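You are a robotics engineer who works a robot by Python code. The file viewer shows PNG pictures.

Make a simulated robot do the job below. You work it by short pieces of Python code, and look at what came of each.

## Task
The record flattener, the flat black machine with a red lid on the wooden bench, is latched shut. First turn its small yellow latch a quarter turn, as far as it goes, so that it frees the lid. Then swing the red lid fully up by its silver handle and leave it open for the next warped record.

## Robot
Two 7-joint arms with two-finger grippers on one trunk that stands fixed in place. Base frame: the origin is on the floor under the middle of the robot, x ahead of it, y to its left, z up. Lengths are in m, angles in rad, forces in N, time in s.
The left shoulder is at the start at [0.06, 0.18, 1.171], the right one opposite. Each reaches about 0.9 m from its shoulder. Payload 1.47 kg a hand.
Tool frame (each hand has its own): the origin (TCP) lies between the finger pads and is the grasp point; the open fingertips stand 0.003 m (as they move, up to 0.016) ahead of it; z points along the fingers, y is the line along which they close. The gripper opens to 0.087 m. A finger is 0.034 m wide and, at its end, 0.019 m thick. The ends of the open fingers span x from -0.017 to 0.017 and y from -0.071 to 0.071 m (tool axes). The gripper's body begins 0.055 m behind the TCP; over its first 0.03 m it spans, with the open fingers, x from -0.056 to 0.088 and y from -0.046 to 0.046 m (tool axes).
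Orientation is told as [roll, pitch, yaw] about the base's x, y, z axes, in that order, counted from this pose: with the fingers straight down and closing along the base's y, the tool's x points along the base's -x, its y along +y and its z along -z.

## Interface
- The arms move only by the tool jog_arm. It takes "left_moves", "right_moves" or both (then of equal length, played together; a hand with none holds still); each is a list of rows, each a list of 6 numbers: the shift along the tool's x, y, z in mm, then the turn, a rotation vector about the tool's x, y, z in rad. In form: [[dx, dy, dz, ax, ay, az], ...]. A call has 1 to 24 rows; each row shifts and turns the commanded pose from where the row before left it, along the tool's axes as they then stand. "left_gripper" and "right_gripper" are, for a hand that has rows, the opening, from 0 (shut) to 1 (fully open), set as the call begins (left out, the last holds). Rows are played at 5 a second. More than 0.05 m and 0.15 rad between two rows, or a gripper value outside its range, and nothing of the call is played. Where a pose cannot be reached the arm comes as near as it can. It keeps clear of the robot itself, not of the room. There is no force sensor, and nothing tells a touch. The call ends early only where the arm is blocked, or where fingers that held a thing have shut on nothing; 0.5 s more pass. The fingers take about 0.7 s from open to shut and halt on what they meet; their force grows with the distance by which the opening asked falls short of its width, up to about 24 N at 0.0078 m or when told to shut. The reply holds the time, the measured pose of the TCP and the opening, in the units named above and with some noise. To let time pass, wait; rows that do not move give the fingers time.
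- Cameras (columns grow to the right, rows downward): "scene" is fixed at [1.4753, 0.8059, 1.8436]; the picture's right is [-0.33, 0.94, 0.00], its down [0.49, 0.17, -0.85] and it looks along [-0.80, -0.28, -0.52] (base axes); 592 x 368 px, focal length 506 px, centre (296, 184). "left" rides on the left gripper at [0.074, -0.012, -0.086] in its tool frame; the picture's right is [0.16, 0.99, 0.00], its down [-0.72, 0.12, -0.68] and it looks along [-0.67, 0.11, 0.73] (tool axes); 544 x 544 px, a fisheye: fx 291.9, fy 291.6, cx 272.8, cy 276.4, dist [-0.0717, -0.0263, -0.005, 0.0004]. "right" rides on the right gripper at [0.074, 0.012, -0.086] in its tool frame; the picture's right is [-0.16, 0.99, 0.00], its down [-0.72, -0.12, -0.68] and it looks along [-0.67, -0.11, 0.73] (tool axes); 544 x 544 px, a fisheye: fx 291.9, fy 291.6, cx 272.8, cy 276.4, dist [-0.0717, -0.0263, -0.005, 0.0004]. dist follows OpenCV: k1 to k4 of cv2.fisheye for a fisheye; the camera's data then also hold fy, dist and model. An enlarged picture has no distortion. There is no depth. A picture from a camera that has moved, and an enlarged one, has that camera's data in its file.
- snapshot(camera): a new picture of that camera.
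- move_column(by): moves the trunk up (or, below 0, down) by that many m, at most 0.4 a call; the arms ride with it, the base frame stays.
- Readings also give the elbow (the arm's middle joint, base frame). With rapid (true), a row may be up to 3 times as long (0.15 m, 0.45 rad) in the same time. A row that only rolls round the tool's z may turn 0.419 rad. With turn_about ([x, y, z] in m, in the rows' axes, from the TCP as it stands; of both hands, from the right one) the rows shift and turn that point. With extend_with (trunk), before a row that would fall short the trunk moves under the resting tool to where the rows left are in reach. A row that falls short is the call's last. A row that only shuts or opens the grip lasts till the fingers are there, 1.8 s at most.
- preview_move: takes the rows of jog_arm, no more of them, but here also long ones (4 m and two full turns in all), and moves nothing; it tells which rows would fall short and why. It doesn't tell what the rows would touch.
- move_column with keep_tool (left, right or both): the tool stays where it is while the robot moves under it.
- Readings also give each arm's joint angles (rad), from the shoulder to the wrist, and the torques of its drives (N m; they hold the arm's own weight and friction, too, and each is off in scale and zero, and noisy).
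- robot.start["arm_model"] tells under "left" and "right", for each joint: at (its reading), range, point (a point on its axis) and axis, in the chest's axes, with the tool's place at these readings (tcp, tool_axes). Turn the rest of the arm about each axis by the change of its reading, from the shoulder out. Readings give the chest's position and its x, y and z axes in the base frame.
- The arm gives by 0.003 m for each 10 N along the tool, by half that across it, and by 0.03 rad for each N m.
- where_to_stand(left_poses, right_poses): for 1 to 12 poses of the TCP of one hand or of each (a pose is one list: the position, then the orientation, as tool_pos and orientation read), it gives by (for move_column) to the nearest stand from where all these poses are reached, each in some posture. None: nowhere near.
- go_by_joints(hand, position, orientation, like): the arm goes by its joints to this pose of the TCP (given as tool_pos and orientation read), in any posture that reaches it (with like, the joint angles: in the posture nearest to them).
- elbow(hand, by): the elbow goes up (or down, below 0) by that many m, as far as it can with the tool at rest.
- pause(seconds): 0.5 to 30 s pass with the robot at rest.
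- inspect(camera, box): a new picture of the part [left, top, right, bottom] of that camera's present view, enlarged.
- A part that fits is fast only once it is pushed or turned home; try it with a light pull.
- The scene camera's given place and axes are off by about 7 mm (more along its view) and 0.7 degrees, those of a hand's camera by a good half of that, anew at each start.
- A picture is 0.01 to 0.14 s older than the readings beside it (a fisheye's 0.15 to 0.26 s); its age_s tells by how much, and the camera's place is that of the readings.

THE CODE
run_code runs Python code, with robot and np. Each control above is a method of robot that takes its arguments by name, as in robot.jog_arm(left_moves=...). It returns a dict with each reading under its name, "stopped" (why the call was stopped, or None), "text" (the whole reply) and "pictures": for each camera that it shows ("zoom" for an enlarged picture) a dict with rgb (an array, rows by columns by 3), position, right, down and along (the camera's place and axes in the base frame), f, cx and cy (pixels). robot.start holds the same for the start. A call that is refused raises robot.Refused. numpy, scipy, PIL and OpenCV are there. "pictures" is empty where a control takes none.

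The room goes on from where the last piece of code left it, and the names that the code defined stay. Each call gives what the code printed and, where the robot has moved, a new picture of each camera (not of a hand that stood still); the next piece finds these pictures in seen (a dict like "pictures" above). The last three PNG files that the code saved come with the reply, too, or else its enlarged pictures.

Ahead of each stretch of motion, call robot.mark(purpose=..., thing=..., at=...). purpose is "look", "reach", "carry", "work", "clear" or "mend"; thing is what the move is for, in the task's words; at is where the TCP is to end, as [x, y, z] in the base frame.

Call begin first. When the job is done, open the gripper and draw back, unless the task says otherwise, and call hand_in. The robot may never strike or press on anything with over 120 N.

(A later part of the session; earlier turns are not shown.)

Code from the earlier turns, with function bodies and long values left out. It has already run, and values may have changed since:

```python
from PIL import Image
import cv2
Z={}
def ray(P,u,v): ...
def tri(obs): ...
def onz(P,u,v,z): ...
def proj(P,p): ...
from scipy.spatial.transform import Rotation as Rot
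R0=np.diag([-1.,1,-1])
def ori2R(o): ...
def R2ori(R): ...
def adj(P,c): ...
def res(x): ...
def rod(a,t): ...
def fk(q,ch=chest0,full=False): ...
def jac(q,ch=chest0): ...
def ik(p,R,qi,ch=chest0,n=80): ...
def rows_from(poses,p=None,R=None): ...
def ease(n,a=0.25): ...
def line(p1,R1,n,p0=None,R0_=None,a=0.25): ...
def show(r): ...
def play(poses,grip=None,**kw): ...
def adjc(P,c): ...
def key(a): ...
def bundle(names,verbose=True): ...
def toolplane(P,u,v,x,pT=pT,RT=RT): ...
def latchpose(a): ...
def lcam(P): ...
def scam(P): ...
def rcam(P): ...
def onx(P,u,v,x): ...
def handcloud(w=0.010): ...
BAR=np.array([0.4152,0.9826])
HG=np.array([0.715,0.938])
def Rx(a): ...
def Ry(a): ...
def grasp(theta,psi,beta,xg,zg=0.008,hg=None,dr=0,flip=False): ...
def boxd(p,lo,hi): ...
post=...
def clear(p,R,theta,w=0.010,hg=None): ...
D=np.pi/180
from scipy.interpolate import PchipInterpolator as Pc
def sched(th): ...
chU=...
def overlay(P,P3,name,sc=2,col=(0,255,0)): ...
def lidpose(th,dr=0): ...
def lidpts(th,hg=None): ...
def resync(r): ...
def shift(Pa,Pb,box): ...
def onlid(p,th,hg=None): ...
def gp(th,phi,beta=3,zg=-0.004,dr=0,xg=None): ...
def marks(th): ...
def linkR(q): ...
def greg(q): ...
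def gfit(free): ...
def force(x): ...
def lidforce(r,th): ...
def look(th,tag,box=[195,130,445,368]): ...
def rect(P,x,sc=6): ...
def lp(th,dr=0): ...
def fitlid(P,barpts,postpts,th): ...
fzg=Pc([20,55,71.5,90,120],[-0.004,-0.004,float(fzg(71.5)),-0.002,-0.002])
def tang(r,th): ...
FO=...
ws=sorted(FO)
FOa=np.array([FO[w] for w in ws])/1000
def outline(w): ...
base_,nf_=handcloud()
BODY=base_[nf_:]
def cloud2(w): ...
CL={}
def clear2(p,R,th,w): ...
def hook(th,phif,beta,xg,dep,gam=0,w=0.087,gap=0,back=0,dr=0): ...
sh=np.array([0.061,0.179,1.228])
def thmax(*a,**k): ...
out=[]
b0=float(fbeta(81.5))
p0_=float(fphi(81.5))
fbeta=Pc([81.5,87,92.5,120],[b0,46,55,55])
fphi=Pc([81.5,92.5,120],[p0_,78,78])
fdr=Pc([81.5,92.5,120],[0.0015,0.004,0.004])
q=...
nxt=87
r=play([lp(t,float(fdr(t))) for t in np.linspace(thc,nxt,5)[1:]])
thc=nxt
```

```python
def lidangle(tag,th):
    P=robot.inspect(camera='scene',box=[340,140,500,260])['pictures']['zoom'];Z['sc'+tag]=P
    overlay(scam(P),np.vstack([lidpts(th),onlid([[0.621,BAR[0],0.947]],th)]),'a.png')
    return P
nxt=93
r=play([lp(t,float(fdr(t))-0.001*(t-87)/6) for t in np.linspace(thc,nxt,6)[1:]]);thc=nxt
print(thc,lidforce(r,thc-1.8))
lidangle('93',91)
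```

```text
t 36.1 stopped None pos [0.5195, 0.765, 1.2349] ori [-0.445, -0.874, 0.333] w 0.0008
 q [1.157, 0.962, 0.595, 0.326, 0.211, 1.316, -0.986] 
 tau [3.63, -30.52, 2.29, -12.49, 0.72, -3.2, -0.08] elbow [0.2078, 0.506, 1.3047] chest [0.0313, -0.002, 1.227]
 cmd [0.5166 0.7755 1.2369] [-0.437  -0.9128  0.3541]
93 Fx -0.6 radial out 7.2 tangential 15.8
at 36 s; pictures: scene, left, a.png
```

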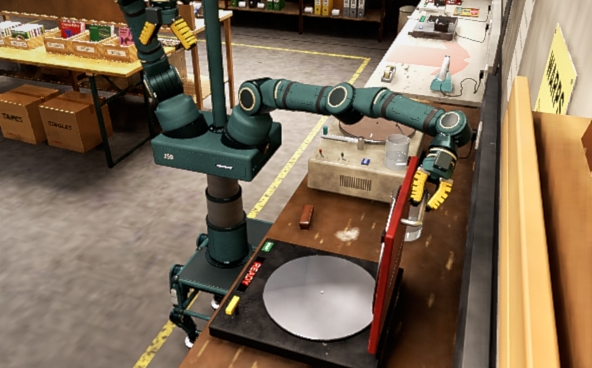

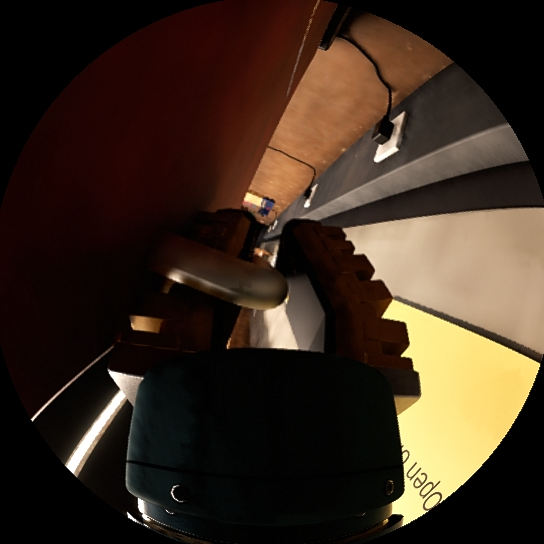

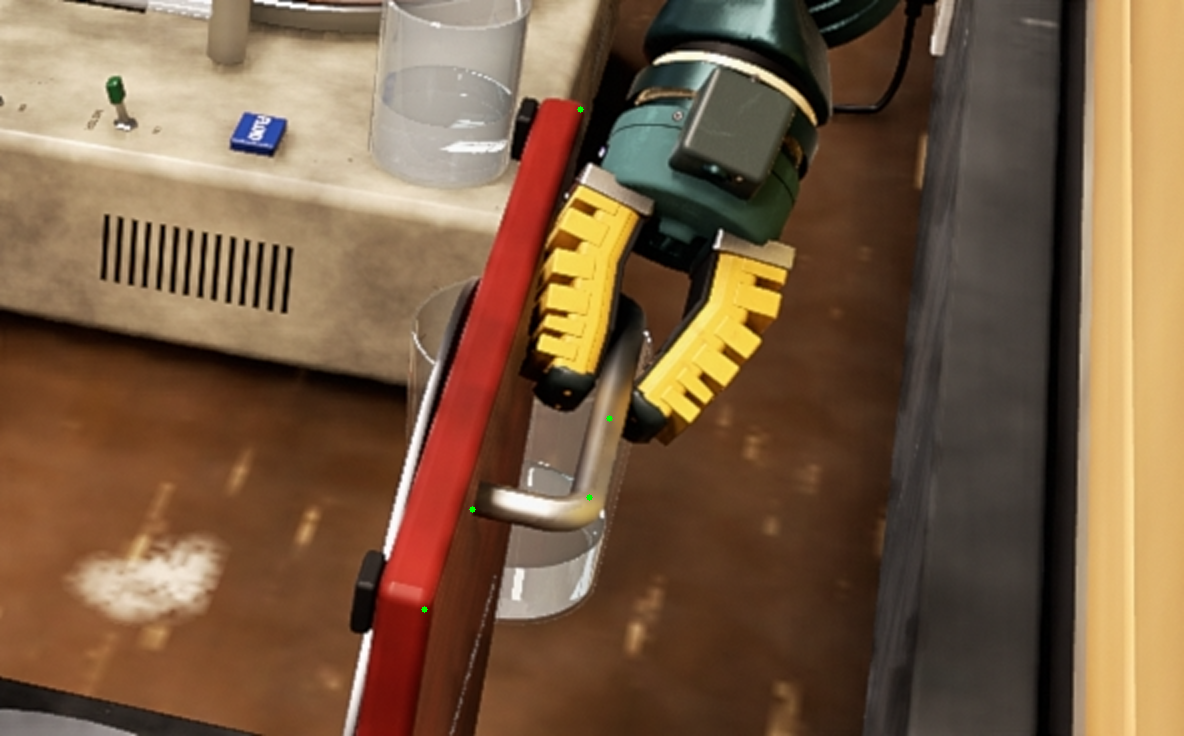

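```python
HG_old=HG.copy();HG=np.array([0.7172,0.9403])
FL=np.diag([-1.,-1,1])
def clear3(p,R,th,w,flip):
    if w not in CL:CL[w]=cloud2(w)
    h=np.r_[0,HG];T=lambda c:(c@R.T+p-h)@Rx(th*D).T+h
    B=BODY@FL if flip else BODY
    f,g=map(T,CL[w]);b=T(B);lo=np.array([0.382,0.386,0.928]);hi=np.array([0.719,0.715,0.946])
    dp=np.linalg.norm(np.vstack([f,b])[:,None]-post[None],axis=2).min()-0.0055
    m=(f[:,0]>0.495)&(f[:,0]<0.607);db=(np.linalg.norm(f[m,1:]-BAR,axis=1).min()-0.0055) if m.any() else 1
    wall=0.935-(np.vstack([CL[w][1],B])@R.T+p)[:,1].max()
    rr=0.003
    return np.round(np.array([boxd(f,lo+rr,hi-rr).min()-rr,boxd(b,lo+rr,hi-rr).min()-rr,dp,db,wall])*1000,1)
for flip in(False,True):
    out=[]
    for phif in(75,80,85,90,95,100,105):
      for beta in(10,20,25,30,35,40,45,50,55,60):
        for xg in(0.51,0.518,0.526):
          for dep in(0.004,0.010):
           for gam in(0,8,15,22):
            c=clear3(*hook(100,phif,beta,xg,dep,gam),100,0.087,flip)
            if c[:3].min()>0.5:out.append((thmax(phif,beta,xg,dep,gam),phif,beta,xg,dep,gam,c))
    out.sort(key=lambda a:-a[0])
    print('flip',flip)
    for o in out[:10]:print(o)
    print()
    for o in [o for o in out if o[6][:3].min()>3][:12]:print(o)
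```

```text
flip False
(102.5, 80, 45, 0.526, 0.004, 22, array([ 0.8,  9.5,  1.8, -0.4, 21.6]))
(102.5, 90, 35, 0.518, 0.004, 15, array([ 1. ,  6.1,  0.9,  0.1, 25.3]))
(102.0, 90, 35, 0.526, 0.004, 15, array([ 1. ,  5.8,  6.6, -0.4, 25.3]))
(102.0, 95, 30, 0.518, 0.004, 8, array([ 1.8,  1.9,  2.8, -0.2, 28.1]))
(101.5, 80, 45, 0.526, 0.004, 15, array([ 4.2,  0.9,  3. , -0.4, 20.7]))
(101.5, 95, 30, 0.526, 0.004, 8, array([ 1.8,  1.9,  9.2, -0.2, 28.1]))
(101.0, 75, 45, 0.526, 0.004, 22, array([ 1.6, 10.7,  1.8, -0.4, 19.1]))
(101.0, 80, 40, 0.526, 0.004, 22, array([ 0.7, 11.6,  3.8, -0.6, 20.4]))
(101.0, 85, 35, 0.518, 0.01, 15, array([ 2.8,  5.2,  0.9, -0.3, 22.6]))
(101.0, 90, 30, 0.518, 0.004, 15, array([ 1.1,  8.9,  1.9, -0.4, 24.8]))

(100.0, 80, 40, 0.526, 0.004, 15, array([ 4.1,  3.7,  5. , -0.3, 19.3]))
(100.0, 85, 35, 0.526, 0.004, 15, array([ 3.3,  8.7,  6.7, -0.4, 21.3]))
(99.5, 90, 30, 0.526, 0.004, 8, array([ 4.5,  3.9,  9.3, -0.2, 23.5]))
(98.5, 80, 35, 0.526, 0.01, 15, array([ 3.1,  9.3,  6.7, -0.3, 19.7]))
(98.5, 85, 30, 0.526, 0.004, 15, array([ 3.2, 12.4,  8.3, -0.4, 20.5]))
(98.5, 90, 25, 0.518, 0.004, 8, array([ 4.5,  6. ,  4. , -0. , 22.9]))
(98.5, 90, 25, 0.518, 0.01, 8, array([ 4.1,  3.9,  3.9, -0.3, 23.9]))
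(98.0, 75, 40, 0.526, 0.004, 15, array([ 5.1,  7.5,  5.1, -0.3, 16.2]))
(98.0, 75, 40, 0.526, 0.01, 15, array([ 3.9,  4.6,  5. , -0.4, 18.1]))
(98.0, 80, 35, 0.526, 0.004, 15, array([ 4. , 10.9,  6.7, -0.4, 18. ]))
(98.0, 90, 25, 0.526, 0.004, 8, array([ 4.5,  5.9, 10.8, -0. , 22.9]))
(98.0, 90, 25, 0.526, 0.01, 8, array([ 4.1,  3.9, 10.7, -0.3, 23.9]))
flip True
(106.0, 90, 50, 0.526, 0.004, 8, array([ 4.2,  3.8,  2.1, -0.2, 26.7]))
(106.0, 90, 55, 0.526, 0.004, 0, array([ 6.4,  1. ,  0.7, -0.1, 23.9]))
(106.0, 95, 45, 0.526, 0.004, 8, array([ 1.6,  4.6,  3.8, -0.3, 29.2]))
(106.0, 95, 45, 0.526, 0.01, 8, array([ 1.1,  1.9,  4. , -0.1, 29.6]))
(106.0, 100, 40, 0.518, 0.004, 0, array([ 1.6,  4. ,  1.3, -0.2, 32.5]))
(105.0, 85, 50, 0.526, 0.004, 15, array([ 3.1,  5.5,  1.3, -0.4, 24.5]))
(105.0, 85, 50, 0.526, 0.01, 15, array([ 2.6,  3.2,  1.1, -0.2, 25.5]))
(105.0, 90, 45, 0.526, 0.004, 15, array([ 0.8,  6.8,  2.6, -0.4, 26.7]))
(105.0, 95, 40, 0.518, 0.004, 8, array([ 1.7,  7.5,  0.6, -0.2, 28.8]))
(105.0, 95, 40, 0.518, 0.01, 8, array([ 1.1,  5. ,  0.8,  0.2, 29.2]))

(104.0, 90, 45, 0.526, 0.004, 8, array([ 4.4,  6.9,  3.9, -0.3, 25.8]))
(104.0, 90, 45, 0.526, 0.01, 8, array([ 3.9,  6. ,  4. , -0.1, 26.5]))
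(103.5, 95, 40, 0.526, 0.004, 0, array([ 4.4,  7.6,  6.8, -0.2, 26.8]))
(103.0, 95, 40, 0.526, 0.01, 0, array([ 4.2,  3.1,  6.7, -0.2, 27.2]))
(102.5, 85, 45, 0.526, 0.004, 8, array([ 6.8,  9.9,  3.9, -0.3, 21.5]))
(102.5, 85, 45, 0.526, 0.01, 8, array([ 6.4,  9. ,  4. , -0.1, 22.6]))
(102.5, 90, 40, 0.526, 0.004, 8, array([ 4.4, 11.6,  6. , -0.2, 25. ]))
(102.5, 90, 40, 0.526, 0.01, 8, array([ 4. ,  8.7,  5.9, -0.2, 25.8]))
(102.0, 85, 40, 0.526, 0.004, 15, array([ 3.3, 15.3,  5. , -0.3, 22.2]))
(101.5, 80, 45, 0.526, 0.01, 15, array([ 3.4, 11.6,  3.1, -0.3, 22.1]))
(101.5, 90, 40, 0.526, 0.004, 0, array([ 7. , 11.4,  6.8, -0.2, 21.8]))
(101.5, 90, 40, 0.526, 0.01, 0, array([ 6.8,  7.1,  6.7, -0.2, 22.6]))
at 36 s; pictures: none, as the robot has not moved
```

```python
import time
def cloud3(w):
    o=outline(w);pl=np.vstack([np.linspace(o[i],o[i+1],6 if 2<=i<=6 else 3,endpoint=False) for i in range(len(o)-1)])
    tip=(o[4]+o[5])/2;dt=np.linalg.norm(pl-tip,axis=1);hw=np.interp(dt,[0.005,0.012,0.03],[0.013,0.0155,0.017])
    f=np.vstack([np.c_[hw*x,pl] for x in np.linspace(-1,1,13)])
    return f,f*[1,-1,1]
C3={w:cloud3(w) for w in(0.0115,0.045,0.065,0.087)}
lo=np.array([0.382,0.386,0.920]);hi=np.array([0.719,0.715,0.946]);rb=0.0057
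def lidd(W): return boxd(W,lo+0.003,hi-0.003).min()-0.003
def place(Rl,w,side,eng,xg):
    f=C3[w][side]@Rl.T;Fm=-f[:,1];dF=rb-eng-Fm.min();Fi=Fm+dF;m=np.abs(Fi)<rb
    h=np.where(m,f[:,2]+np.sqrt(np.maximum(rb**2-Fi**2,0)),-9);i=h.argmax()
    return np.array([xg-f[i,0],BAR[0]-dF,BAR[1]-h[i]]),C3[w][side][i]
def evalp(Rl,w,side,eng,xg):
    p,c=place(Rl,w,side,eng,xg);p2,_=place(Rl,w,side,eng-0.003,xg);nu=np.degrees(np.arctan2(0.003,p2[2]-p[2]))
    f=C3[w][side]@Rl.T+p;o=np.vstack([C3[w][1-side][::2],BODY])@Rl.T+p
    cl=min(lidd(f),lidd(o)-0.003);return p,nu,cl,f,o,c
def world(p,Rl,th): return onlid(p,th),Rx(-th*D)@Rl
ths=np.arange(85,125,0.5);RT_=np.array([Rx(-t*D) for t in ths])
def thm(p,Rl):
    h=np.r_[0,HG];d=np.linalg.norm(RT_@(p-0.1924*Rl[:,2]-h)+h-sh,axis=1);return np.interp(0.700,d,ths)
def orient(phi,beta,roll): return Rx(phi*D)@Ry(-beta*D)@R0@Rot.from_rotvec([0,0,roll*D]).as_matrix()
t0=time.time();res_=[];rg=np.random.default_rng(0)
while time.time()-t0<25:
    phi,beta,roll=rg.uniform(100,175),rg.uniform(0,70),rg.uniform(-180,180);w=rg.choice(list(C3));side=rg.integers(2);eng=0.008;xg=rg.choice([0.505,0.515])
    Rl=orient(phi,beta,roll);p,nu,cl,f,o,c=evalp(Rl,w,side,eng,xg)
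    if cl<0.0035 or nu<35:continue
    dp=np.linalg.norm(np.vstack([f,o])[:,None]-post[None],axis=2).min()-rb
    m=(o[:,0]>0.49)&(o[:,0]<0.627);db=np.linalg.norm(o[m,1:]-BAR,axis=1).min()-rb if m.any() else 1
    if dp<0.002 or db<0.001:continue
    res_.append((thm(p,Rl),phi,beta,roll,w,side,xg,nu,cl*1000,dp*1000,*(c*1000)))
res_=np.array(res_);res_=res_[np.argsort(-res_[:,0])];print(len(res_))
np.set_printoptions(linewidth=200,precision=3)
for numin in(35,45,55,65):
    for w in C3:
        m=(res_[:,7]>=numin)&(res_[:,4]==w);print(numin,w);print(np.round(res_[m][:3],3))
np.set_printoptions(precision=4)
```

```text
1799
35 0.0115
[]
35 0.045
[[102.205 110.765  56.267 -71.516   0.045   1.      0.515  36.119   3.73    8.473   5.247  46.5     8.   ]
 [101.818 106.592  58.332 -65.863   0.045   1.      0.515  37.157   4.296   7.502   5.247  46.5     8.   ]
 [101.684 104.43   55.49  119.55    0.045   0.      0.505  39.118   3.571   2.442  -5.247 -46.5     8.   ]]
35 0.065
[[103.708 131.334  58.97  151.46    0.065   1.      0.505  46.102   3.548   2.177 -14.835  37.399   5.11 ]
 [102.887 132.439  65.103 -28.166   0.065   0.      0.515  36.262   3.674   3.476  14.835 -37.399   5.11 ]
 [102.666 129.995  61.625 150.28    0.065   1.      0.515  57.507   4.428   5.324 -14.835  37.399   5.11 ]]
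35 0.087
[[105.819 148.132  51.967 137.286   0.087   1.      0.515  63.678   4.123   6.519 -15.573  53.067  -5.567]
 [105.48  145.218  50.566 147.714   0.087   1.      0.505  62.331   4.154   3.478 -14.798  55.283  -2.783]
 [105.469 144.773  47.911 148.784   0.087   1.      0.505  65.399   4.379   4.48  -14.798  55.283  -2.783]]
45 0.0115
[]
45 0.045
[[ 99.278 103.702  68.319 141.525   0.045   1.      0.515  63.362   3.676   2.896 -10.3    23.      7.   ]
 [ 98.057 100.782  64.751 147.694   0.045   1.      0.515  65.34    3.924   4.149 -10.3    23.      7.   ]
 [ 96.349 100.141  55.58  171.951   0.045   1.      0.505  69.941   3.709   4.343 -15.449  23.      7.   ]]
45 0.065
[[103.708 131.334  58.97  151.46    0.065   1.      0.505  46.102   3.548   2.177 -14.835  37.399   5.11 ]
 [102.666 129.995  61.625 150.28    0.065   1.      0.515  57.507   4.428   5.324 -14.835  37.399   5.11 ]
 [102.52  129.795  63.076 -29.014   0.065   0.      0.515  55.738   4.408   4.663  14.835 -37.399   5.11 ]]
45 0.087
[[105.819 148.132  51.967 137.286   0.087   1.      0.515  63.678   4.123   6.519 -15.573  53.067  -5.567]
 [105.48  145.218  50.566 147.714   0.087   1.      0.505  62.331   4.154   3.478 -14.798  55.283  -2.783]
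 [105.469 144.773  47.911 148.784   0.087   1.      0.505  65.399   4.379   4.48  -14.798  55.283  -2.783]]
55 0.0115
[]
55 0.045
[[ 99.278 103.702  68.319 141.525   0.045   1.      0.515  63.362   3.676   2.896 -10.3    23.      7.   ]
 [ 98.057 100.782  64.751 147.694   0.045   1.      0.515  65.34    3.924   4.149 -10.3    23.      7.   ]
 [ 96.349 100.141  55.58  171.951   0.045   1.      0.505  69.941   3.709   4.343 -15.449  23.      7.   ]]
55 0.065
[[102.666 129.995  61.625 150.28    0.065   1.      0.515  57.507   4.428   5.324 -14.835  37.399   5.11 ]
 [102.52  129.795  63.076 -29.014   0.065   0.      0.515  55.738   4.408   4.663  14.835 -37.399   5.11 ]
 [102.401 128.7    59.958 -29.257   0.065   0.      0.515  61.059   4.201   5.983  14.835 -37.399   5.11 ]]
55 0.087
[[105.819 148.132  51.967 137.286   0.087   1.      0.515  63.678   4.123   6.519 -15.573  53.067  -5.567]
 [105.48  145.218  50.566 147.714   0.087   1.      0.505  62.331   4.154   3.478 -14.798  55.283  -2.783]
 [105.469 144.773  47.911 148.784   0.087   1.      0.505  65.399   4.379   4.48  -14.798  55.283  -2.783]]
65 0.0115
[]
65 0.045
[[ 98.057 100.782  64.751 147.694   0.045   1.      0.515  65.34    3.924   4.149 -10.3    23.      7.   ]
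 [ 96.349 100.141  55.58  171.951   0.045   1.      0.505  69.941   3.709   4.343 -15.449  23.      7.   ]
 [ 85.056 100.16   15.066 171.308   0.045   1.      0.515  67.889   3.704  18.543 -14.529  24.5     9.5  ]]
65 0.065
[[101.946 125.089  55.459 139.668   0.065   1.      0.515  77.901   4.439   4.987 -12.362  37.399   5.11 ]
 [101.945 124.605  58.948 -26.501   0.065   0.      0.505  67.752   5.523   2.233  14.835 -37.399   5.11 ]
 [101.801 123.866  54.301 147.529   0.065   1.      0.505  78.708   5.111   2.433 -14.835  37.399   5.11 ]]
65 0.087
[[105.469 144.773  47.911 148.784   0.087   1.      0.505  65.399   4.379   4.48  -14.798  55.283  -2.783]
 [105.191 144.562  40.918 147.314   0.087   1.      0.515  72.276   3.973   8.892 -14.     57.5    -0.   ]
 [105.103 142.331  33.915 143.577   0.087   1.      0.505  73.217   4.495   4.309 -14.     57.5    -0.   ]]
at 36 s; pictures: none, as the robot has not moved
```

```python
def score(x,w,side,eng,numin,clmin=0.003):
    Rl=orient(*x[:3]);p,nu,cl,f,o,c=evalp(Rl,w,side,eng,x[3]/1000)
    dp=np.linalg.norm(np.vstack([f,o])[:,None]-post[None,:-2],axis=2).min()-rb
    m=(o[:,0]>0.49)&(o[:,0]<0.627);db=np.linalg.norm(o[m,1:]-BAR,axis=1).min()-rb if m.any() else 1
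    t=thm(p,Rl)
    return t-3000*max(0,clmin-cl)-3000*max(0,0.0015-dp)-3000*max(0,-db)-1*max(0,numin-nu)-max(0,500-x[3]),(t,nu,cl*1000,dp*1000,*(c*1000))
def opt(x,*a,n=350,**k):
    x=np.array(x,float);b,inf=score(x,*a,**k)
    for i in range(n):
        y=x+rg.normal(size=4)*np.array([3,5,6,4])*(1.3-i/n)*rg.choice([0.3,1]);c,i2=score(y,*a,**k)
        if c>b:x,b,inf=y,c,i2
    return np.round(x,1),np.round(inf,1)
for w,side,eng,numin,x in[(0.087,0,0.010,55,[135,45,-35,512]),(0.087,0,0.008,45,[135,50,-45,510]),(0.087,0,0.006,38,[135,55,-65,505]),(0.087,0,0.0045,30,[130,55,-85,505]),(0.065,0,0.008,45,[128,60,-30,510]),
  (0.087,1,0.010,55,[142,45,145,512]),(0.087,1,0.008,45,[145,50,137,510]),(0.087,1,0.006,38,[145,55,120,505]),(0.087,1,0.0045,30,[135,55,95,505]),(0.0115,1,0.0045,30,[128,20,90,505])]:
    print(w,side,eng,numin,*opt(x,w,side,eng,numin))
```

```text
0.087 0 0.01 55 [151.5  49.1 -38.4 502.4] [107.9  74.2   3.1   1.6  15.6 -53.1  -5.6]
0.087 0 0.008 45 [155.9  47.1 -39.1 505.5] [109.5  51.7   3.    2.1  14.  -57.5  -0. ]
0.087 0 0.006 38 [157.1  47.2 -42.2 503.9] [109.8  38.1   3.4   2.1  13.8 -58.2   0.4]
0.087 0 0.0045 30 [131.5  10.7 -72.4 501.3] [102.9  44.8   3.1   4.5   8.7 -61.7   2.5]
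0.065 0 0.008 45 [136.   60.4 -34.1 505.3] [104.9  46.6   3.1   1.5  14.8 -37.4   5.1]
0.087 1 0.01 55 [153.2  45.2 141.9 507.7] [108.9  75.    3.    2.  -14.   57.5  -0. ]
0.087 1 0.008 45 [156.1  45.2 141.  504.1] [109.8  53.9   3.    1.7 -14.   57.5  -0. ]
0.087 1 0.006 38 [157.6  45.3 138.1 507.9] [110.   38.    3.2   4.1 -13.4  59.6   1.2]
0.087 1 0.0045 30 [141.1  35.2 103.8 509.2] [108.8  55.5 -10.8   2.1 -11.7  57.5  -0. ]
0.0115 1 0.0045 30 [124.2  19.   92.1 508.4] [100.8  34.5   3.8  -1.2  -6.5  10.   14.5]
at 36 s; pictures: none, as the robot has not moved
```

```python
def parts(p,Rl,w):
    if w not in C3:C3[w]=cloud3(w)
    T=lambda c:c@Rl.T+p
    return {'f':T(C3[w][0]),'g':T(C3[w][1]),'body':T(BODY[:288]),'box':T(BODY[288:306]),'cam':T(CAMB)}
ca=np.array([0.16,0.99,0]);cb=np.array([-0.72,0.12,-0.68]);cc=np.array([-0.67,0.11,0.73])
CAMB=np.array([np.array([0.074,-0.012,-0.086])+a*ca+b*cb+c*cc for a in np.linspace(-.017,.017,6) for b in np.linspace(-.017,.017,6) for c in np.linspace(-.028,.003,5)]+[[x,y,z] for x in np.linspace(0.03,0.08,6) for y in(-0.02,0.01) for z in(-0.10,-0.115)])
handle=np.vstack([post,[[x,*BAR] for x in np.arange(0.492,0.61,0.002)],post*[-1,1,1]+[1.101,0,0]])
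def rep(p,Rl,w):
    P=parts(p,Rl,w);return {k:(round(lidd(v)*1000,1),round((np.linalg.norm(v[:,None]-handle[None],axis=2).min()-rb)*1000,1)) for k,v in P.items()}
def draw(p,Rl,w):
    ims=[];cols={'f':(220,160,0),'g':(255,220,100),'body':(0,120,120),'box':(90,90,90),'cam':(0,0,255)}
    for (i,si,j,sj) in[(2,1,1,1),(0,1,1,1),(0,1,2,-1)]:
        im=np.full((400,480,3),255,np.uint8);c0=np.array([0.45,0.36,0.96])
        f=lambda q:(int(240+si*(q[i]-c0[i])*2000),int(200+sj*(q[j]-c0[j])*2000))
        cv2.rectangle(im,f(lo),f(hi),(255,0,0),1)
        for q in handle:cv2.circle(im,f(q),11,(170,170,170),-1)
        for k,v in parts(p,Rl,w).items():
            for q in v:cv2.circle(im,f(q),1,cols[k],-1)
        ims.append(im)
    return np.hstack(ims)
def tolid(p,R,th): return onlid(p,-th),Rx(th*D)@R
pc,Rc=tolid(np.array(r['left_tool_pos']),ori2R(r['left_orientation']),91)
print('now',pc,rep(pc,Rc,0.0115))
ims=[draw(pc,Rc,0.0115)]
for x in([151.5,49.1,-38.4,502.4],[147,47,-35,508]):
    Rl=orient(*x[:3]);p,c=place(Rl,0.087,0,0.010,x[3]/1000);print(x,p,thm(p,Rl),rep(p,Rl,0.087));ims.append(draw(p,Rl,0.087))
Image.fromarray(np.vstack(ims)).save('a.png')
Z['r40']=robot.inspect(camera='right',box=[440,100,544,230])['pictures']['zoom'];Image.fromarray(Z['r40']['rgb']).save('b.png')
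```

```text
now [0.5195 0.4218 0.983 ] {'f': (np.float64(-1.4), np.float64(-1.2)), 'g': (np.float64(38.9), np.float64(2.4)), 'body': (np.float64(11.4), np.float64(23.0)), 'box': (np.float64(46.6), np.float64(49.3)), 'cam': (np.float64(1.1), np.float64(62.2))}
[151.5, 49.1, -38.4, 502.4] [0.493  0.3774 1.0187] 107.89047004608088 {'f': (np.float64(3.5), np.float64(0.0)), 'g': (np.float64(67.1), np.float64(67.6)), 'body': (np.float64(6.6), np.float64(33.3)), 'box': (np.float64(51.1), np.float64(70.0)), 'cam': (np.float64(2.0), np.float64(68.2))}
[147, 47, -35, 508] [0.5    0.3788 1.0197] 106.16427412623662 {'f': (np.float64(4.3), np.float64(0.0)), 'g': (np.float64(68.4), np.float64(64.7)), 'body': (np.float64(10.5), np.float64(30.5)), 'box': (np.float64(53.1), np.float64(71.4)), 'cam': (np.float64(0.1), np.float64(62.5))}
at 36 s; pictures: a.png, b.png
```

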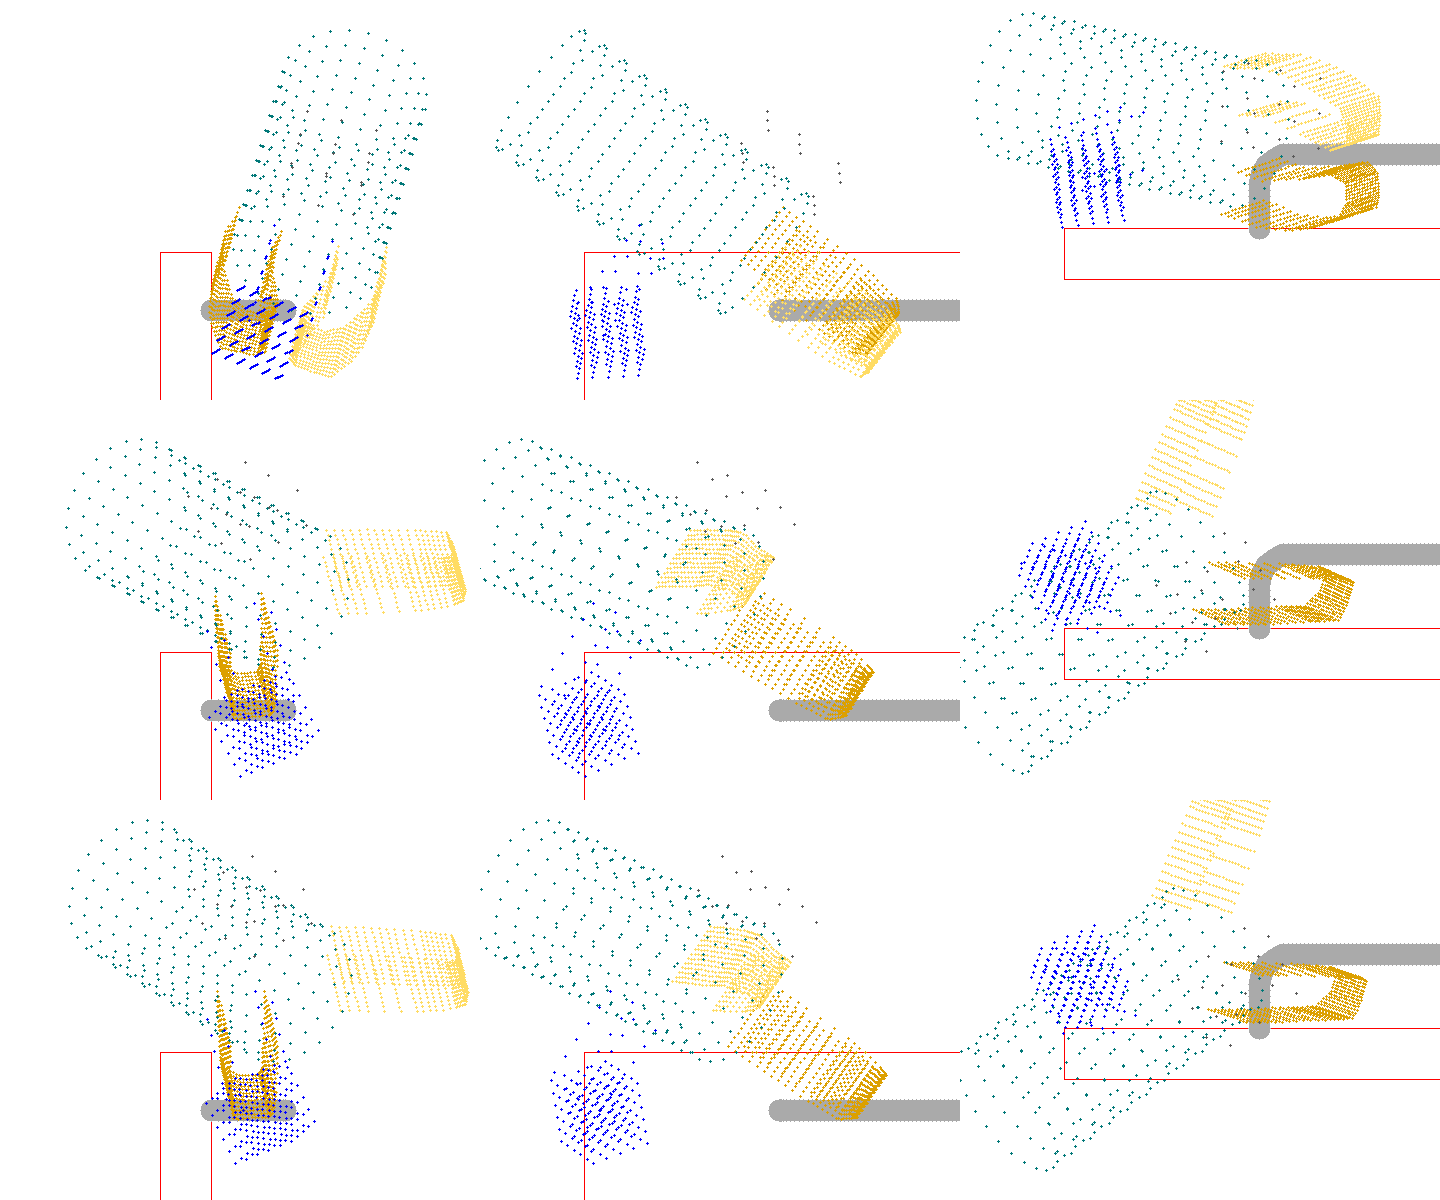

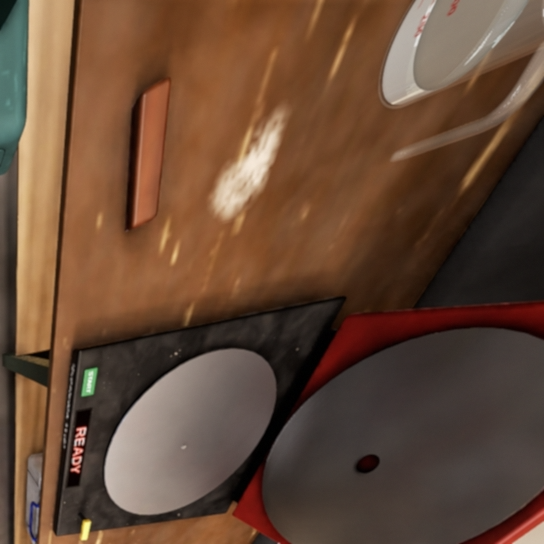

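```python
BODY0=BODY.copy();BODY=np.vstack([BODY0[:306],CAMB])
for eng in(0.012,0.015):
    print(eng,*opt([149,48,-38,507],0.087,0,eng,60,n=500))
Z['l40']=robot.inspect(camera='left',box=[110,170,330,390])['pictures']['zoom']
P=dict(lcam(Z['l40']));P['rgb']=(255*(P['rgb']/255)**0.5).astype(np.uint8)
overlay(P,marks(91),'a.png')
lidangle('93b',91);import shutil;shutil.move('a.png','b.png');overlay(P,marks(91),'a.png')
```

```text
0.012 [148.9  52.5 -37.6 504.3] [106.6  74.2   3.    1.5  15.8 -50.8  -8.4]
0.015 [141.6  50.6 -31.8 500. ] [104.7  73.5   2.7   2.   16.4 -46.4 -13.9]
at 36 s; pictures: b.png, a.png
```

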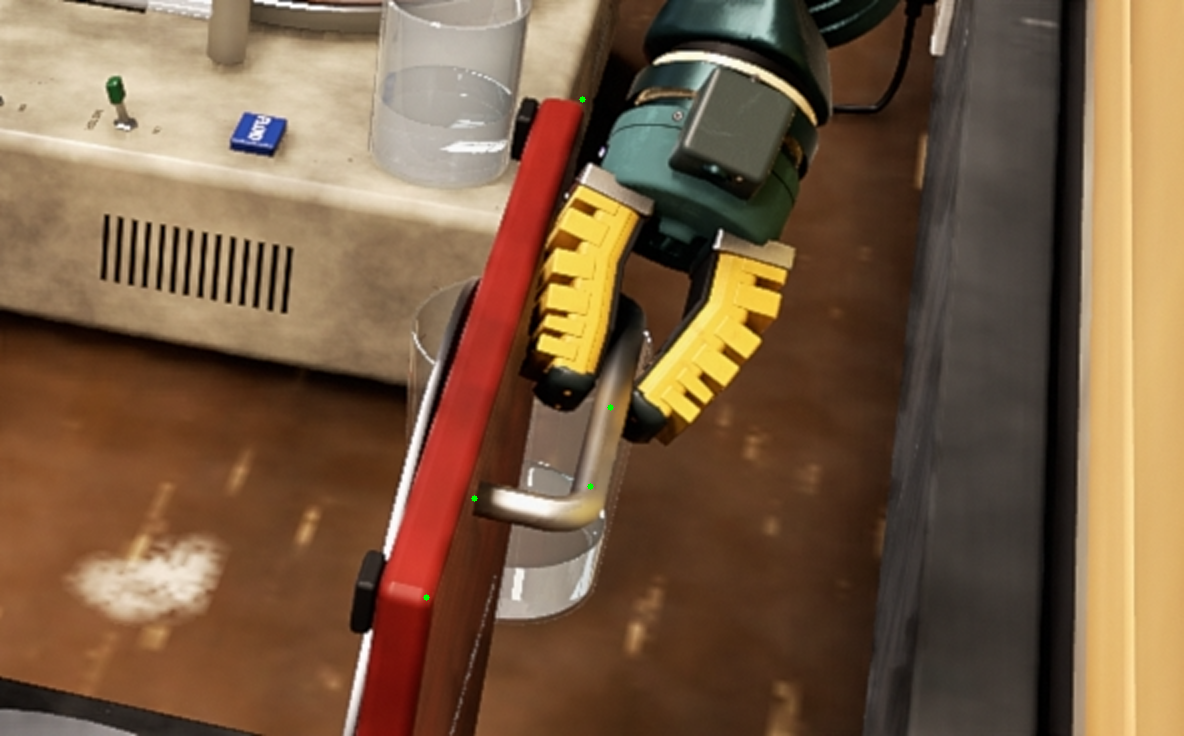

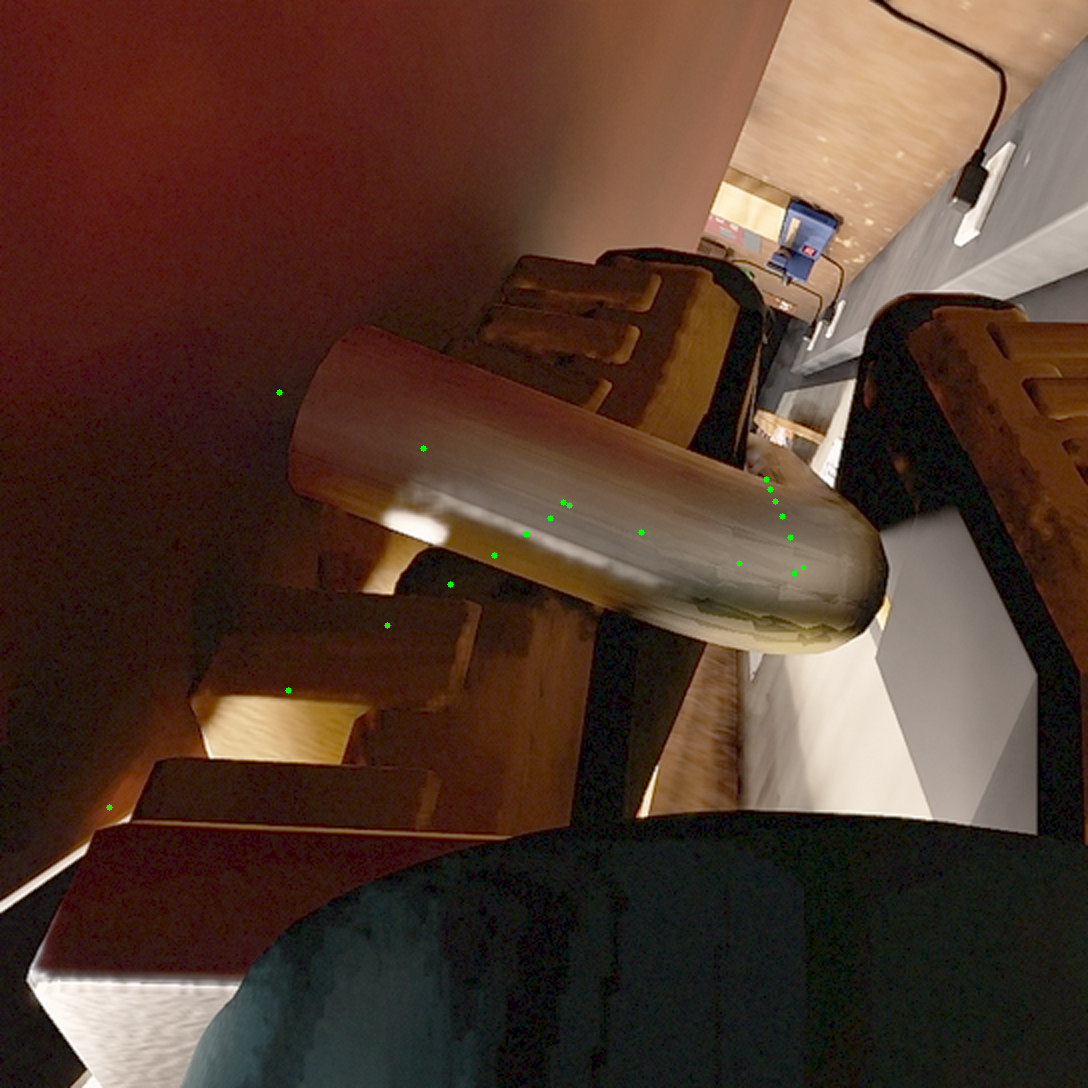

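```python
hi[2]=0.9485;lo[2]=0.922
cands={}
for eng in(0.010,0.012):
    cands[eng]=opt([145,52,-38,503],0.087,0,eng,60,n=600,clmin=0.0028);print(eng,*cands[eng])
    x=cands[eng][0];Rl=orient(*x[:3]);p,c=place(Rl,0.087,0,eng,x[3]/1000);print(p,{k:tuple(map(float,v)) for k,v in rep(p,Rl,0.087).items()})
```

```text
0.01 [145.5  53.5 -38.9 502.4] [105.6  68.3   2.1   2.   15.8 -50.8  -8.4]
[0.4974 0.3848 1.0222] {'f': (2.1, 0.0), 'g': (70.2, 64.0), 'body': (7.3, 30.1), 'box': (52.0, 67.6), 'cam': (5.4, 66.2)}
0.012 [145.9  53.  -38.  501.5] [105.8  70.5   1.1   1.6  16.1 -48.6 -11.1]
[0.5    0.3854 1.0211] {'f': (1.2, 0.0), 'g': (68.8, 61.6), 'body': (6.0, 27.5), 'box': (49.8, 66.1), 'cam': (4.2, 64.4)}
at 36 s; pictures: none, as the robot has not moved
```

```python
fr=lambda d:{k:tuple(map(float,v)) for k,v in d.items()}
tab=[]
for phi in range(136,152,2):
  for beta in(44,48,52,56):
    for roll in range(-42,-24,2):
        Rl=orient(phi,beta,roll);p,c=place(Rl,0.087,0,0.011,0.505);P=parts(p,Rl,0.087)
        dp=np.linalg.norm(P['f'][:,None]-post[None,:-2],axis=2).min()-rb
        tab.append((thm(p,Rl),phi,beta,roll,lidd(P['f'])*1000,lidd(P['body'])*1000,lidd(P['cam'])*1000,dp*1000))
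tab=np.array(tab);m=(tab[:,4]>2.2)&(tab[:,5]>4)&(tab[:,6]>1)&(tab[:,7]>1.5);t=tab[m];print(np.round(t[np.argsort(-t[:,0])][:14],1))
```

```text
[[104.  142.   56.  -42.    2.4   5.4   1.6   4.7]
 [103.9 140.   48.  -32.    2.8  13.    1.5   5.9]
 [103.8 140.   52.  -36.    2.9  11.    1.8   5.1]
 [103.4 140.   56.  -40.    2.3   7.6   3.    5.3]
 [103.3 138.   48.  -32.    3.4  14.3   1.6   6.3]
 [103.2 138.   48.  -30.    2.7  15.1   2.9   6.4]
 [103.1 138.   52.  -34.    2.8  12.9   3.6   5.6]
 [103.1 138.   44.  -26.    2.4  16.7   1.    6.4]
 [103.  138.   52.  -36.    3.5  12.2   1.2   7. ]
 [102.9 138.   56.  -40.    3.    8.6   2.4   5. ]
 [102.8 138.   56.  -38.    2.3   9.8   4.6   5.9]
 [102.7 136.   48.  -32.    4.2  15.5   1.7   6.2]
 [102.6 136.   52.  -34.    3.5  14.    3.5   5.4]
 [102.6 136.   48.  -30.    3.4  16.3   3.1   6.8]]
at 36 s; pictures: none, as the robot has not moved
```

```python
TH=91.1
Rh=orient(140,52,-36);ph,_=place(Rh,0.087,0,0.011,0.504)
pc,Rc=tolid(np.array(r['left_tool_pos']),ori2R(r['left_orientation']),TH)
A0=(pc+[0,0,0.0005],Rc);A1=(pc+[-0.020,-0.040,0.003],Rc);A2=(ph+[0,-0.018,0.004],Rh);A3=(ph+[0,-0.011,-0.0012],Rh);A4=(ph+[0,0,-0.0012],Rh)
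seg1=line(*A1,4,p0=A0[0],R0_=A0[1],a=0.2);seg2=line(*A2,7,p0=A1[0],R0_=A1[1],a=0.15)
seg2=[(p+np.array([0,-0.006,0])*np.sin(np.pi*(i+1)/7),R) for i,(p,R) in enumerate(seg2)]
print(Rot.from_matrix(Rc.T@Rh).as_rotvec())
q=np.array(r['left_joint angles'])
for w,sg in[(0.0115,[A0]+seg1),(0.045,seg2),(0.087,seg2[-3:]+[A3,A4])]:
    for p,R in sg:
        q,e=ik(*world(p,R,TH),q,chU);print(w,p,fr(rep(p,R,w)),np.round(q,2),round(e,4))
print(robot.preview_move(left_moves=rows_from([world(p,R,TH) for p,R in [A0]+seg1+seg2+[A3,A4]]+[world(ph,Rh,t) for t in(94,97,100,102,103,104)]))['text'])
```

```text
[-0.6555 -0.1928  0.285 ]
0.0115 [0.5195 0.4217 0.9829] {'f': (-3.9, -1.2), 'g': (36.4, 2.4), 'body': (8.9, 23.0), 'box': (44.6, 49.3), 'cam': (-1.4, 62.2)} [ 1.17  0.95  0.6   0.36  0.21  1.3  -0.99] 0.0
0.0115 [0.5157 0.414  0.9834] {'f': (-3.4, 0.2), 'g': (36.9, 1.0), 'body': (11.1, 30.0), 'box': (50.3, 56.8), 'cam': (-0.9, 66.9)} [ 1.17  0.94  0.6   0.35  0.21  1.32 -0.98] 0.0
0.0115 [0.5095 0.4017 0.9842] {'f': (-2.6, 2.5), 'g': (37.7, -1.2), 'body': (17.5, 41.5), 'box': (60.2, 69.1), 'cam': (0.8, 72.2)} [ 1.17  0.93  0.6   0.32  0.21  1.35 -0.97] 0.0
0.0115 [0.5033 0.3894 0.985 ] {'f': (-0.9, 8.5), 'g': (38.5, 2.8), 'body': (25.6, 53.5), 'box': (70.9, 81.7), 'cam': (2.4, 79.3)} [ 1.15  0.94  0.59  0.25  0.21  1.4  -0.95] 0.0
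0.0115 [0.4995 0.3817 0.9854] {'f': (2.1, 15.1), 'g': (38.9, 8.8), 'body': (31.2, 61.3), 'box': (77.8, 89.7), 'cam': (2.9, 84.6)} [ 1.14  0.94  0.59  0.21  0.21  1.43 -0.94] 0.0005
0.045 [0.4998 0.3782 0.9888] {'f': (-1.5, 24.8), 'g': (59.2, 24.1), 'body': (33.1, 62.7), 'box': (80.3, 93.6), 'cam': (3.4, 83.3)} [ 1.05  1.06  0.56  0.05  0.17  1.54 -0.93] 0.0726
0.045 [0.5004 0.3742 0.9958] {'f': (0.2, 23.6), 'g': (68.0, 34.7), 'body': (34.3, 63.2), 'box': (82.2, 97.6), 'cam': (4.2, 79.5)} [-2.23  1.15  2.28  0.05  1.89  1.7   2.98] 1.4788
0.045 [0.501  0.3712 1.0028] {'f': (7.3, 20.4), 'g': (71.6, 44.7), 'body': (34.1, 61.4), 'box': (82.6, 98.3), 'cam': (5.7, 75.1)} [-2.23  2.04  1.59  0.05  1.16  1.99  2.98] 1.6422
0.045 [0.5017 0.3693 1.0098] {'f': (12.8, 19.0), 'g': (74.3, 53.9), 'body': (33.2, 58.3), 'box': (81.3, 97.1), 'cam': (6.8, 70.1)} [-2.23  2.04  0.79  0.05  0.31  1.99  2.98] 1.4366
0.045 [0.5023 0.3685 1.0168] {'f': (18.1, 15.2), 'g': (76.2, 62.1), 'body': (32.0, 52.8), 'box': (78.5, 94.0), 'cam': (7.3, 64.9)} [-2.23  0.83  0.59  0.05  0.07  1.99  2.98] 1.3492
0.045 [0.5029 0.3687 1.0238] {'f': (20.5, 11.3), 'g': (77.7, 68.4), 'body': (29.9, 46.3), 'box': (74.4, 89.3), 'cam': (6.4, 60.1)} [-2.23  1.54  2.2   0.05  1.67  1.97  2.98] 1.5995
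0.045 [0.5032 0.3704 1.0272] {'f': (21.7, 10.4), 'g': (77.8, 70.0), 'body': (27.1, 41.9), 'box': (71.1, 85.2), 'cam': (5.9, 58.4)} [-2.23  2.04  0.61  0.05 -0.01  1.99  2.33] 1.4163
0.087 [0.5023 0.3685 1.0168] {'f': (-3.1, 25.2), 'g': (78.4, 75.5), 'body': (32.0, 52.8), 'box': (78.5, 94.0), 'cam': (7.3, 64.9)} [-2.23  0.29  1.69  0.05  1.13  1.88  2.98] 1.1438
0.087 [0.5029 0.3687 1.0238] {'f': (4.7, 14.9), 'g': (79.9, 75.6), 'body': (29.9, 46.3), 'box': (74.4, 89.3), 'cam': (6.4, 60.1)} [ 0.53  2.04 -1.4   0.05 -2.24  1.36 -2.53] 0.7754
0.087 [0.5032 0.3704 1.0272] {'f': (8.7, 8.7), 'g': (80.0, 74.4), 'body': (27.1, 41.9), 'box': (71.1, 85.2), 'cam': (5.9, 58.4)} [-1.08  2.02  1.65  0.05  0.82  1.99 -1.44] 1.4893
0.087 [0.5032 0.3774 1.022 ] {'f': (2.6, 6.2), 'g': (72.8, 66.8), 'body': (18.5, 35.7), 'box': (62.4, 78.2), 'cam': (1.3, 59.1)} [-2.23 -0.63  1.    0.26  0.12  1.93  2.98] 1.0105
0.087 [0.5032 0.3884 1.022 ] {'f': (1.7, 1.2), 'g': (70.2, 59.8), 'body': (10.0, 26.9), 'box': (53.0, 67.2), 'cam': (1.3, 61.6)} [-2.23 -0.49  2.32  1.24  1.31  0.83  2.98] 0.5125
every row is in reach
at 36 s; pictures: scene
```

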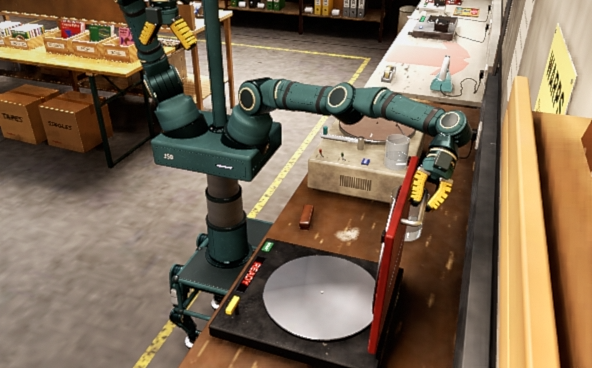

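```python
A0=(pc+[-0.001,0,0.0005],Rc);A1=(pc+[-0.036,-0.036,0.003],Rc)
seg1=line(*A1,4,p0=A0[0],R0_=A0[1],a=0.2);seg2=line(*A2,7,p0=A1[0],R0_=A1[1],a=0.15)
seg2=[(p+np.array([-0.004,-0.005,0])*np.sin(np.pi*(i+1)/7),R) for i,(p,R) in enumerate(seg2)]
q=np.array(r['left_joint angles']);ok=True
for w,sg in[(0.0115,[A0]+seg1+seg2[:4]),(0.045,seg2[3:6]),(0.087,seg2[-2:]+[A3,A4])]:
    for p,R in sg:
        q,e=ik(*world(p,R,TH),q,chU);d=fr(rep(p,R,w));print(w,d['f'],d['g'],d['cam'],np.round(q,2),round(e,4));ok&=e<1e-3 and q[3]>0.3
assert ok
robot.mark(purpose='reach',thing='silver handle, in a hold that reaches further',at=[float(a) for a in world(*A4,TH)[0]])
r=play([world(p,R,TH) for p,R in [A0,A0]+seg1+seg2[:4]],grip=0.15);print(force(r))
if not r['stopped']:
    r=play([world(p,R,TH) for p,R in seg2[4:]+[A2]],grip=1.0);print(force(r))
lidangle('41',TH);shutil.move('a.png','b.png')
Z['l41']=robot.inspect(camera='left',box=[40,150,260,370])['pictures']['zoom']
P=dict(lcam(Z['l41']));P['rgb']=(255*(P['rgb']/255)**0.6).astype(np.uint8);overlay(P,marks(TH),'a.png')
```

```text
0.0115 (-3.9, -1.1) (36.4, 2.4) (-1.4, 63.1) [ 1.17  0.94  0.6   0.37  0.22  1.29 -0.99] 0.0
0.0115 (-3.4, 0.0) (36.9, 1.2) (-0.0, 70.9) [ 1.19  0.91  0.61  0.41  0.22  1.29 -1.  ] 0.0
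0.0115 (-2.6, 1.3) (37.7, -0.8) (1.6, 80.7) [ 1.22  0.88  0.61  0.45  0.23  1.29 -1.  ] 0.0
0.0115 (-1.2, 3.5) (38.5, 1.1) (3.7, 91.9) [ 1.25  0.85  0.62  0.48  0.24  1.3  -1.  ] 0.0
0.0115 (0.6, 9.0) (38.9, 6.5) (8.2, 99.5) [ 1.26  0.83  0.63  0.49  0.25  1.3  -1.  ] 0.0
0.0115 (4.0, 11.2) (43.0, 12.0) (7.9, 98.6) [ 1.3   0.78  0.63  0.6   0.26  1.2  -1.03] 0.0
0.0115 (10.0, 13.8) (51.5, 21.9) (7.1, 93.7) [ 1.34  0.71  0.64  0.76  0.27  1.01 -1.09] 0.0
0.0115 (15.4, 15.6) (60.0, 30.8) (8.6, 87.5) [ 1.37  0.65  0.65  0.88  0.28  0.84 -1.14] 0.0
0.0115 (19.6, 15.4) (68.4, 38.5) (9.8, 80.2) [ 1.39  0.61  0.67  0.97  0.28  0.66 -1.19] 0.0
0.045 (11.8, 16.3) (73.2, 53.1) (9.8, 80.2) [ 1.39  0.61  0.67  0.97  0.28  0.66 -1.19] 0.0
0.045 (17.4, 13.4) (75.5, 61.6) (9.8, 71.9) [ 1.4   0.59  0.68  1.05  0.29  0.49 -1.24] 0.0
0.045 (20.2, 10.5) (77.4, 68.5) (7.5, 63.1) [ 1.41  0.58  0.7   1.12  0.29  0.32 -1.29] 0.0
0.087 (4.6, 14.2) (79.6, 76.5) (7.5, 63.1) [ 1.41  0.58  0.7   1.12  0.29  0.32 -1.29] 0.0
0.087 (8.7, 8.7) (80.0, 74.4) (5.9, 58.4) [ 1.41  0.58  0.71  1.14  0.28  0.24 -1.31] 0.0
0.087 (2.6, 6.2) (72.8, 66.8) (1.3, 59.1) [ 1.43  0.58  0.73  1.18  0.29  0.21 -1.33] 0.0
0.087 (1.7, 1.2) (70.2, 59.8) (1.3, 61.6) [ 1.44  0.6   0.75  1.19  0.29  0.19 -1.35] 0.0
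t 38.5 stopped None pos [0.4912, 0.7937, 1.2839] ori [0.144, -1.009, 0.078] w 0.0151
 q [1.408, 0.628, 0.714, 0.967, 0.223, 0.661, -1.161] 
 tau [-2.12, -25.15, 5.82, -7.35, 0.53, -0.44, -0.02] elbow [0.1213, 0.4919, 1.4121] chest [0.0312, 0.0001, 1.2298]
 cmd [0.4911 0.7933 1.2842] [ 0.1418 -1.0105  0.0834]
(array([-1.4, -0.6,  0.3]), array([ 0.16, -0.18,  0.32,  0.2 , -0.05, -0.04, -0.08]))
t 39.5 stopped None pos [0.5051, 0.8107, 1.2845] ori [0.654, -1.041, -0.192] w 0.087
 q [1.421, 0.593, 0.738, 1.138, 0.209, 0.234, -1.262] 
 tau [-2.72, -24.43, 5.87, -7.38, 0.15, -0.68, 0.04] elbow [0.1199, 0.4852, 1.4192] chest [0.0313, 0.0001, 1.2299]
 cmd [0.5032 0.8107 1.2853] [ 0.6461 -1.0392 -0.1866]
(array([-1.1, -0.9,  0.1]), array([-0.11, -0.18, -0.12,  0.15, -0.08, -0.04, -0.03]))
at 40 s; pictures: scene, left, b.png, a.png
```

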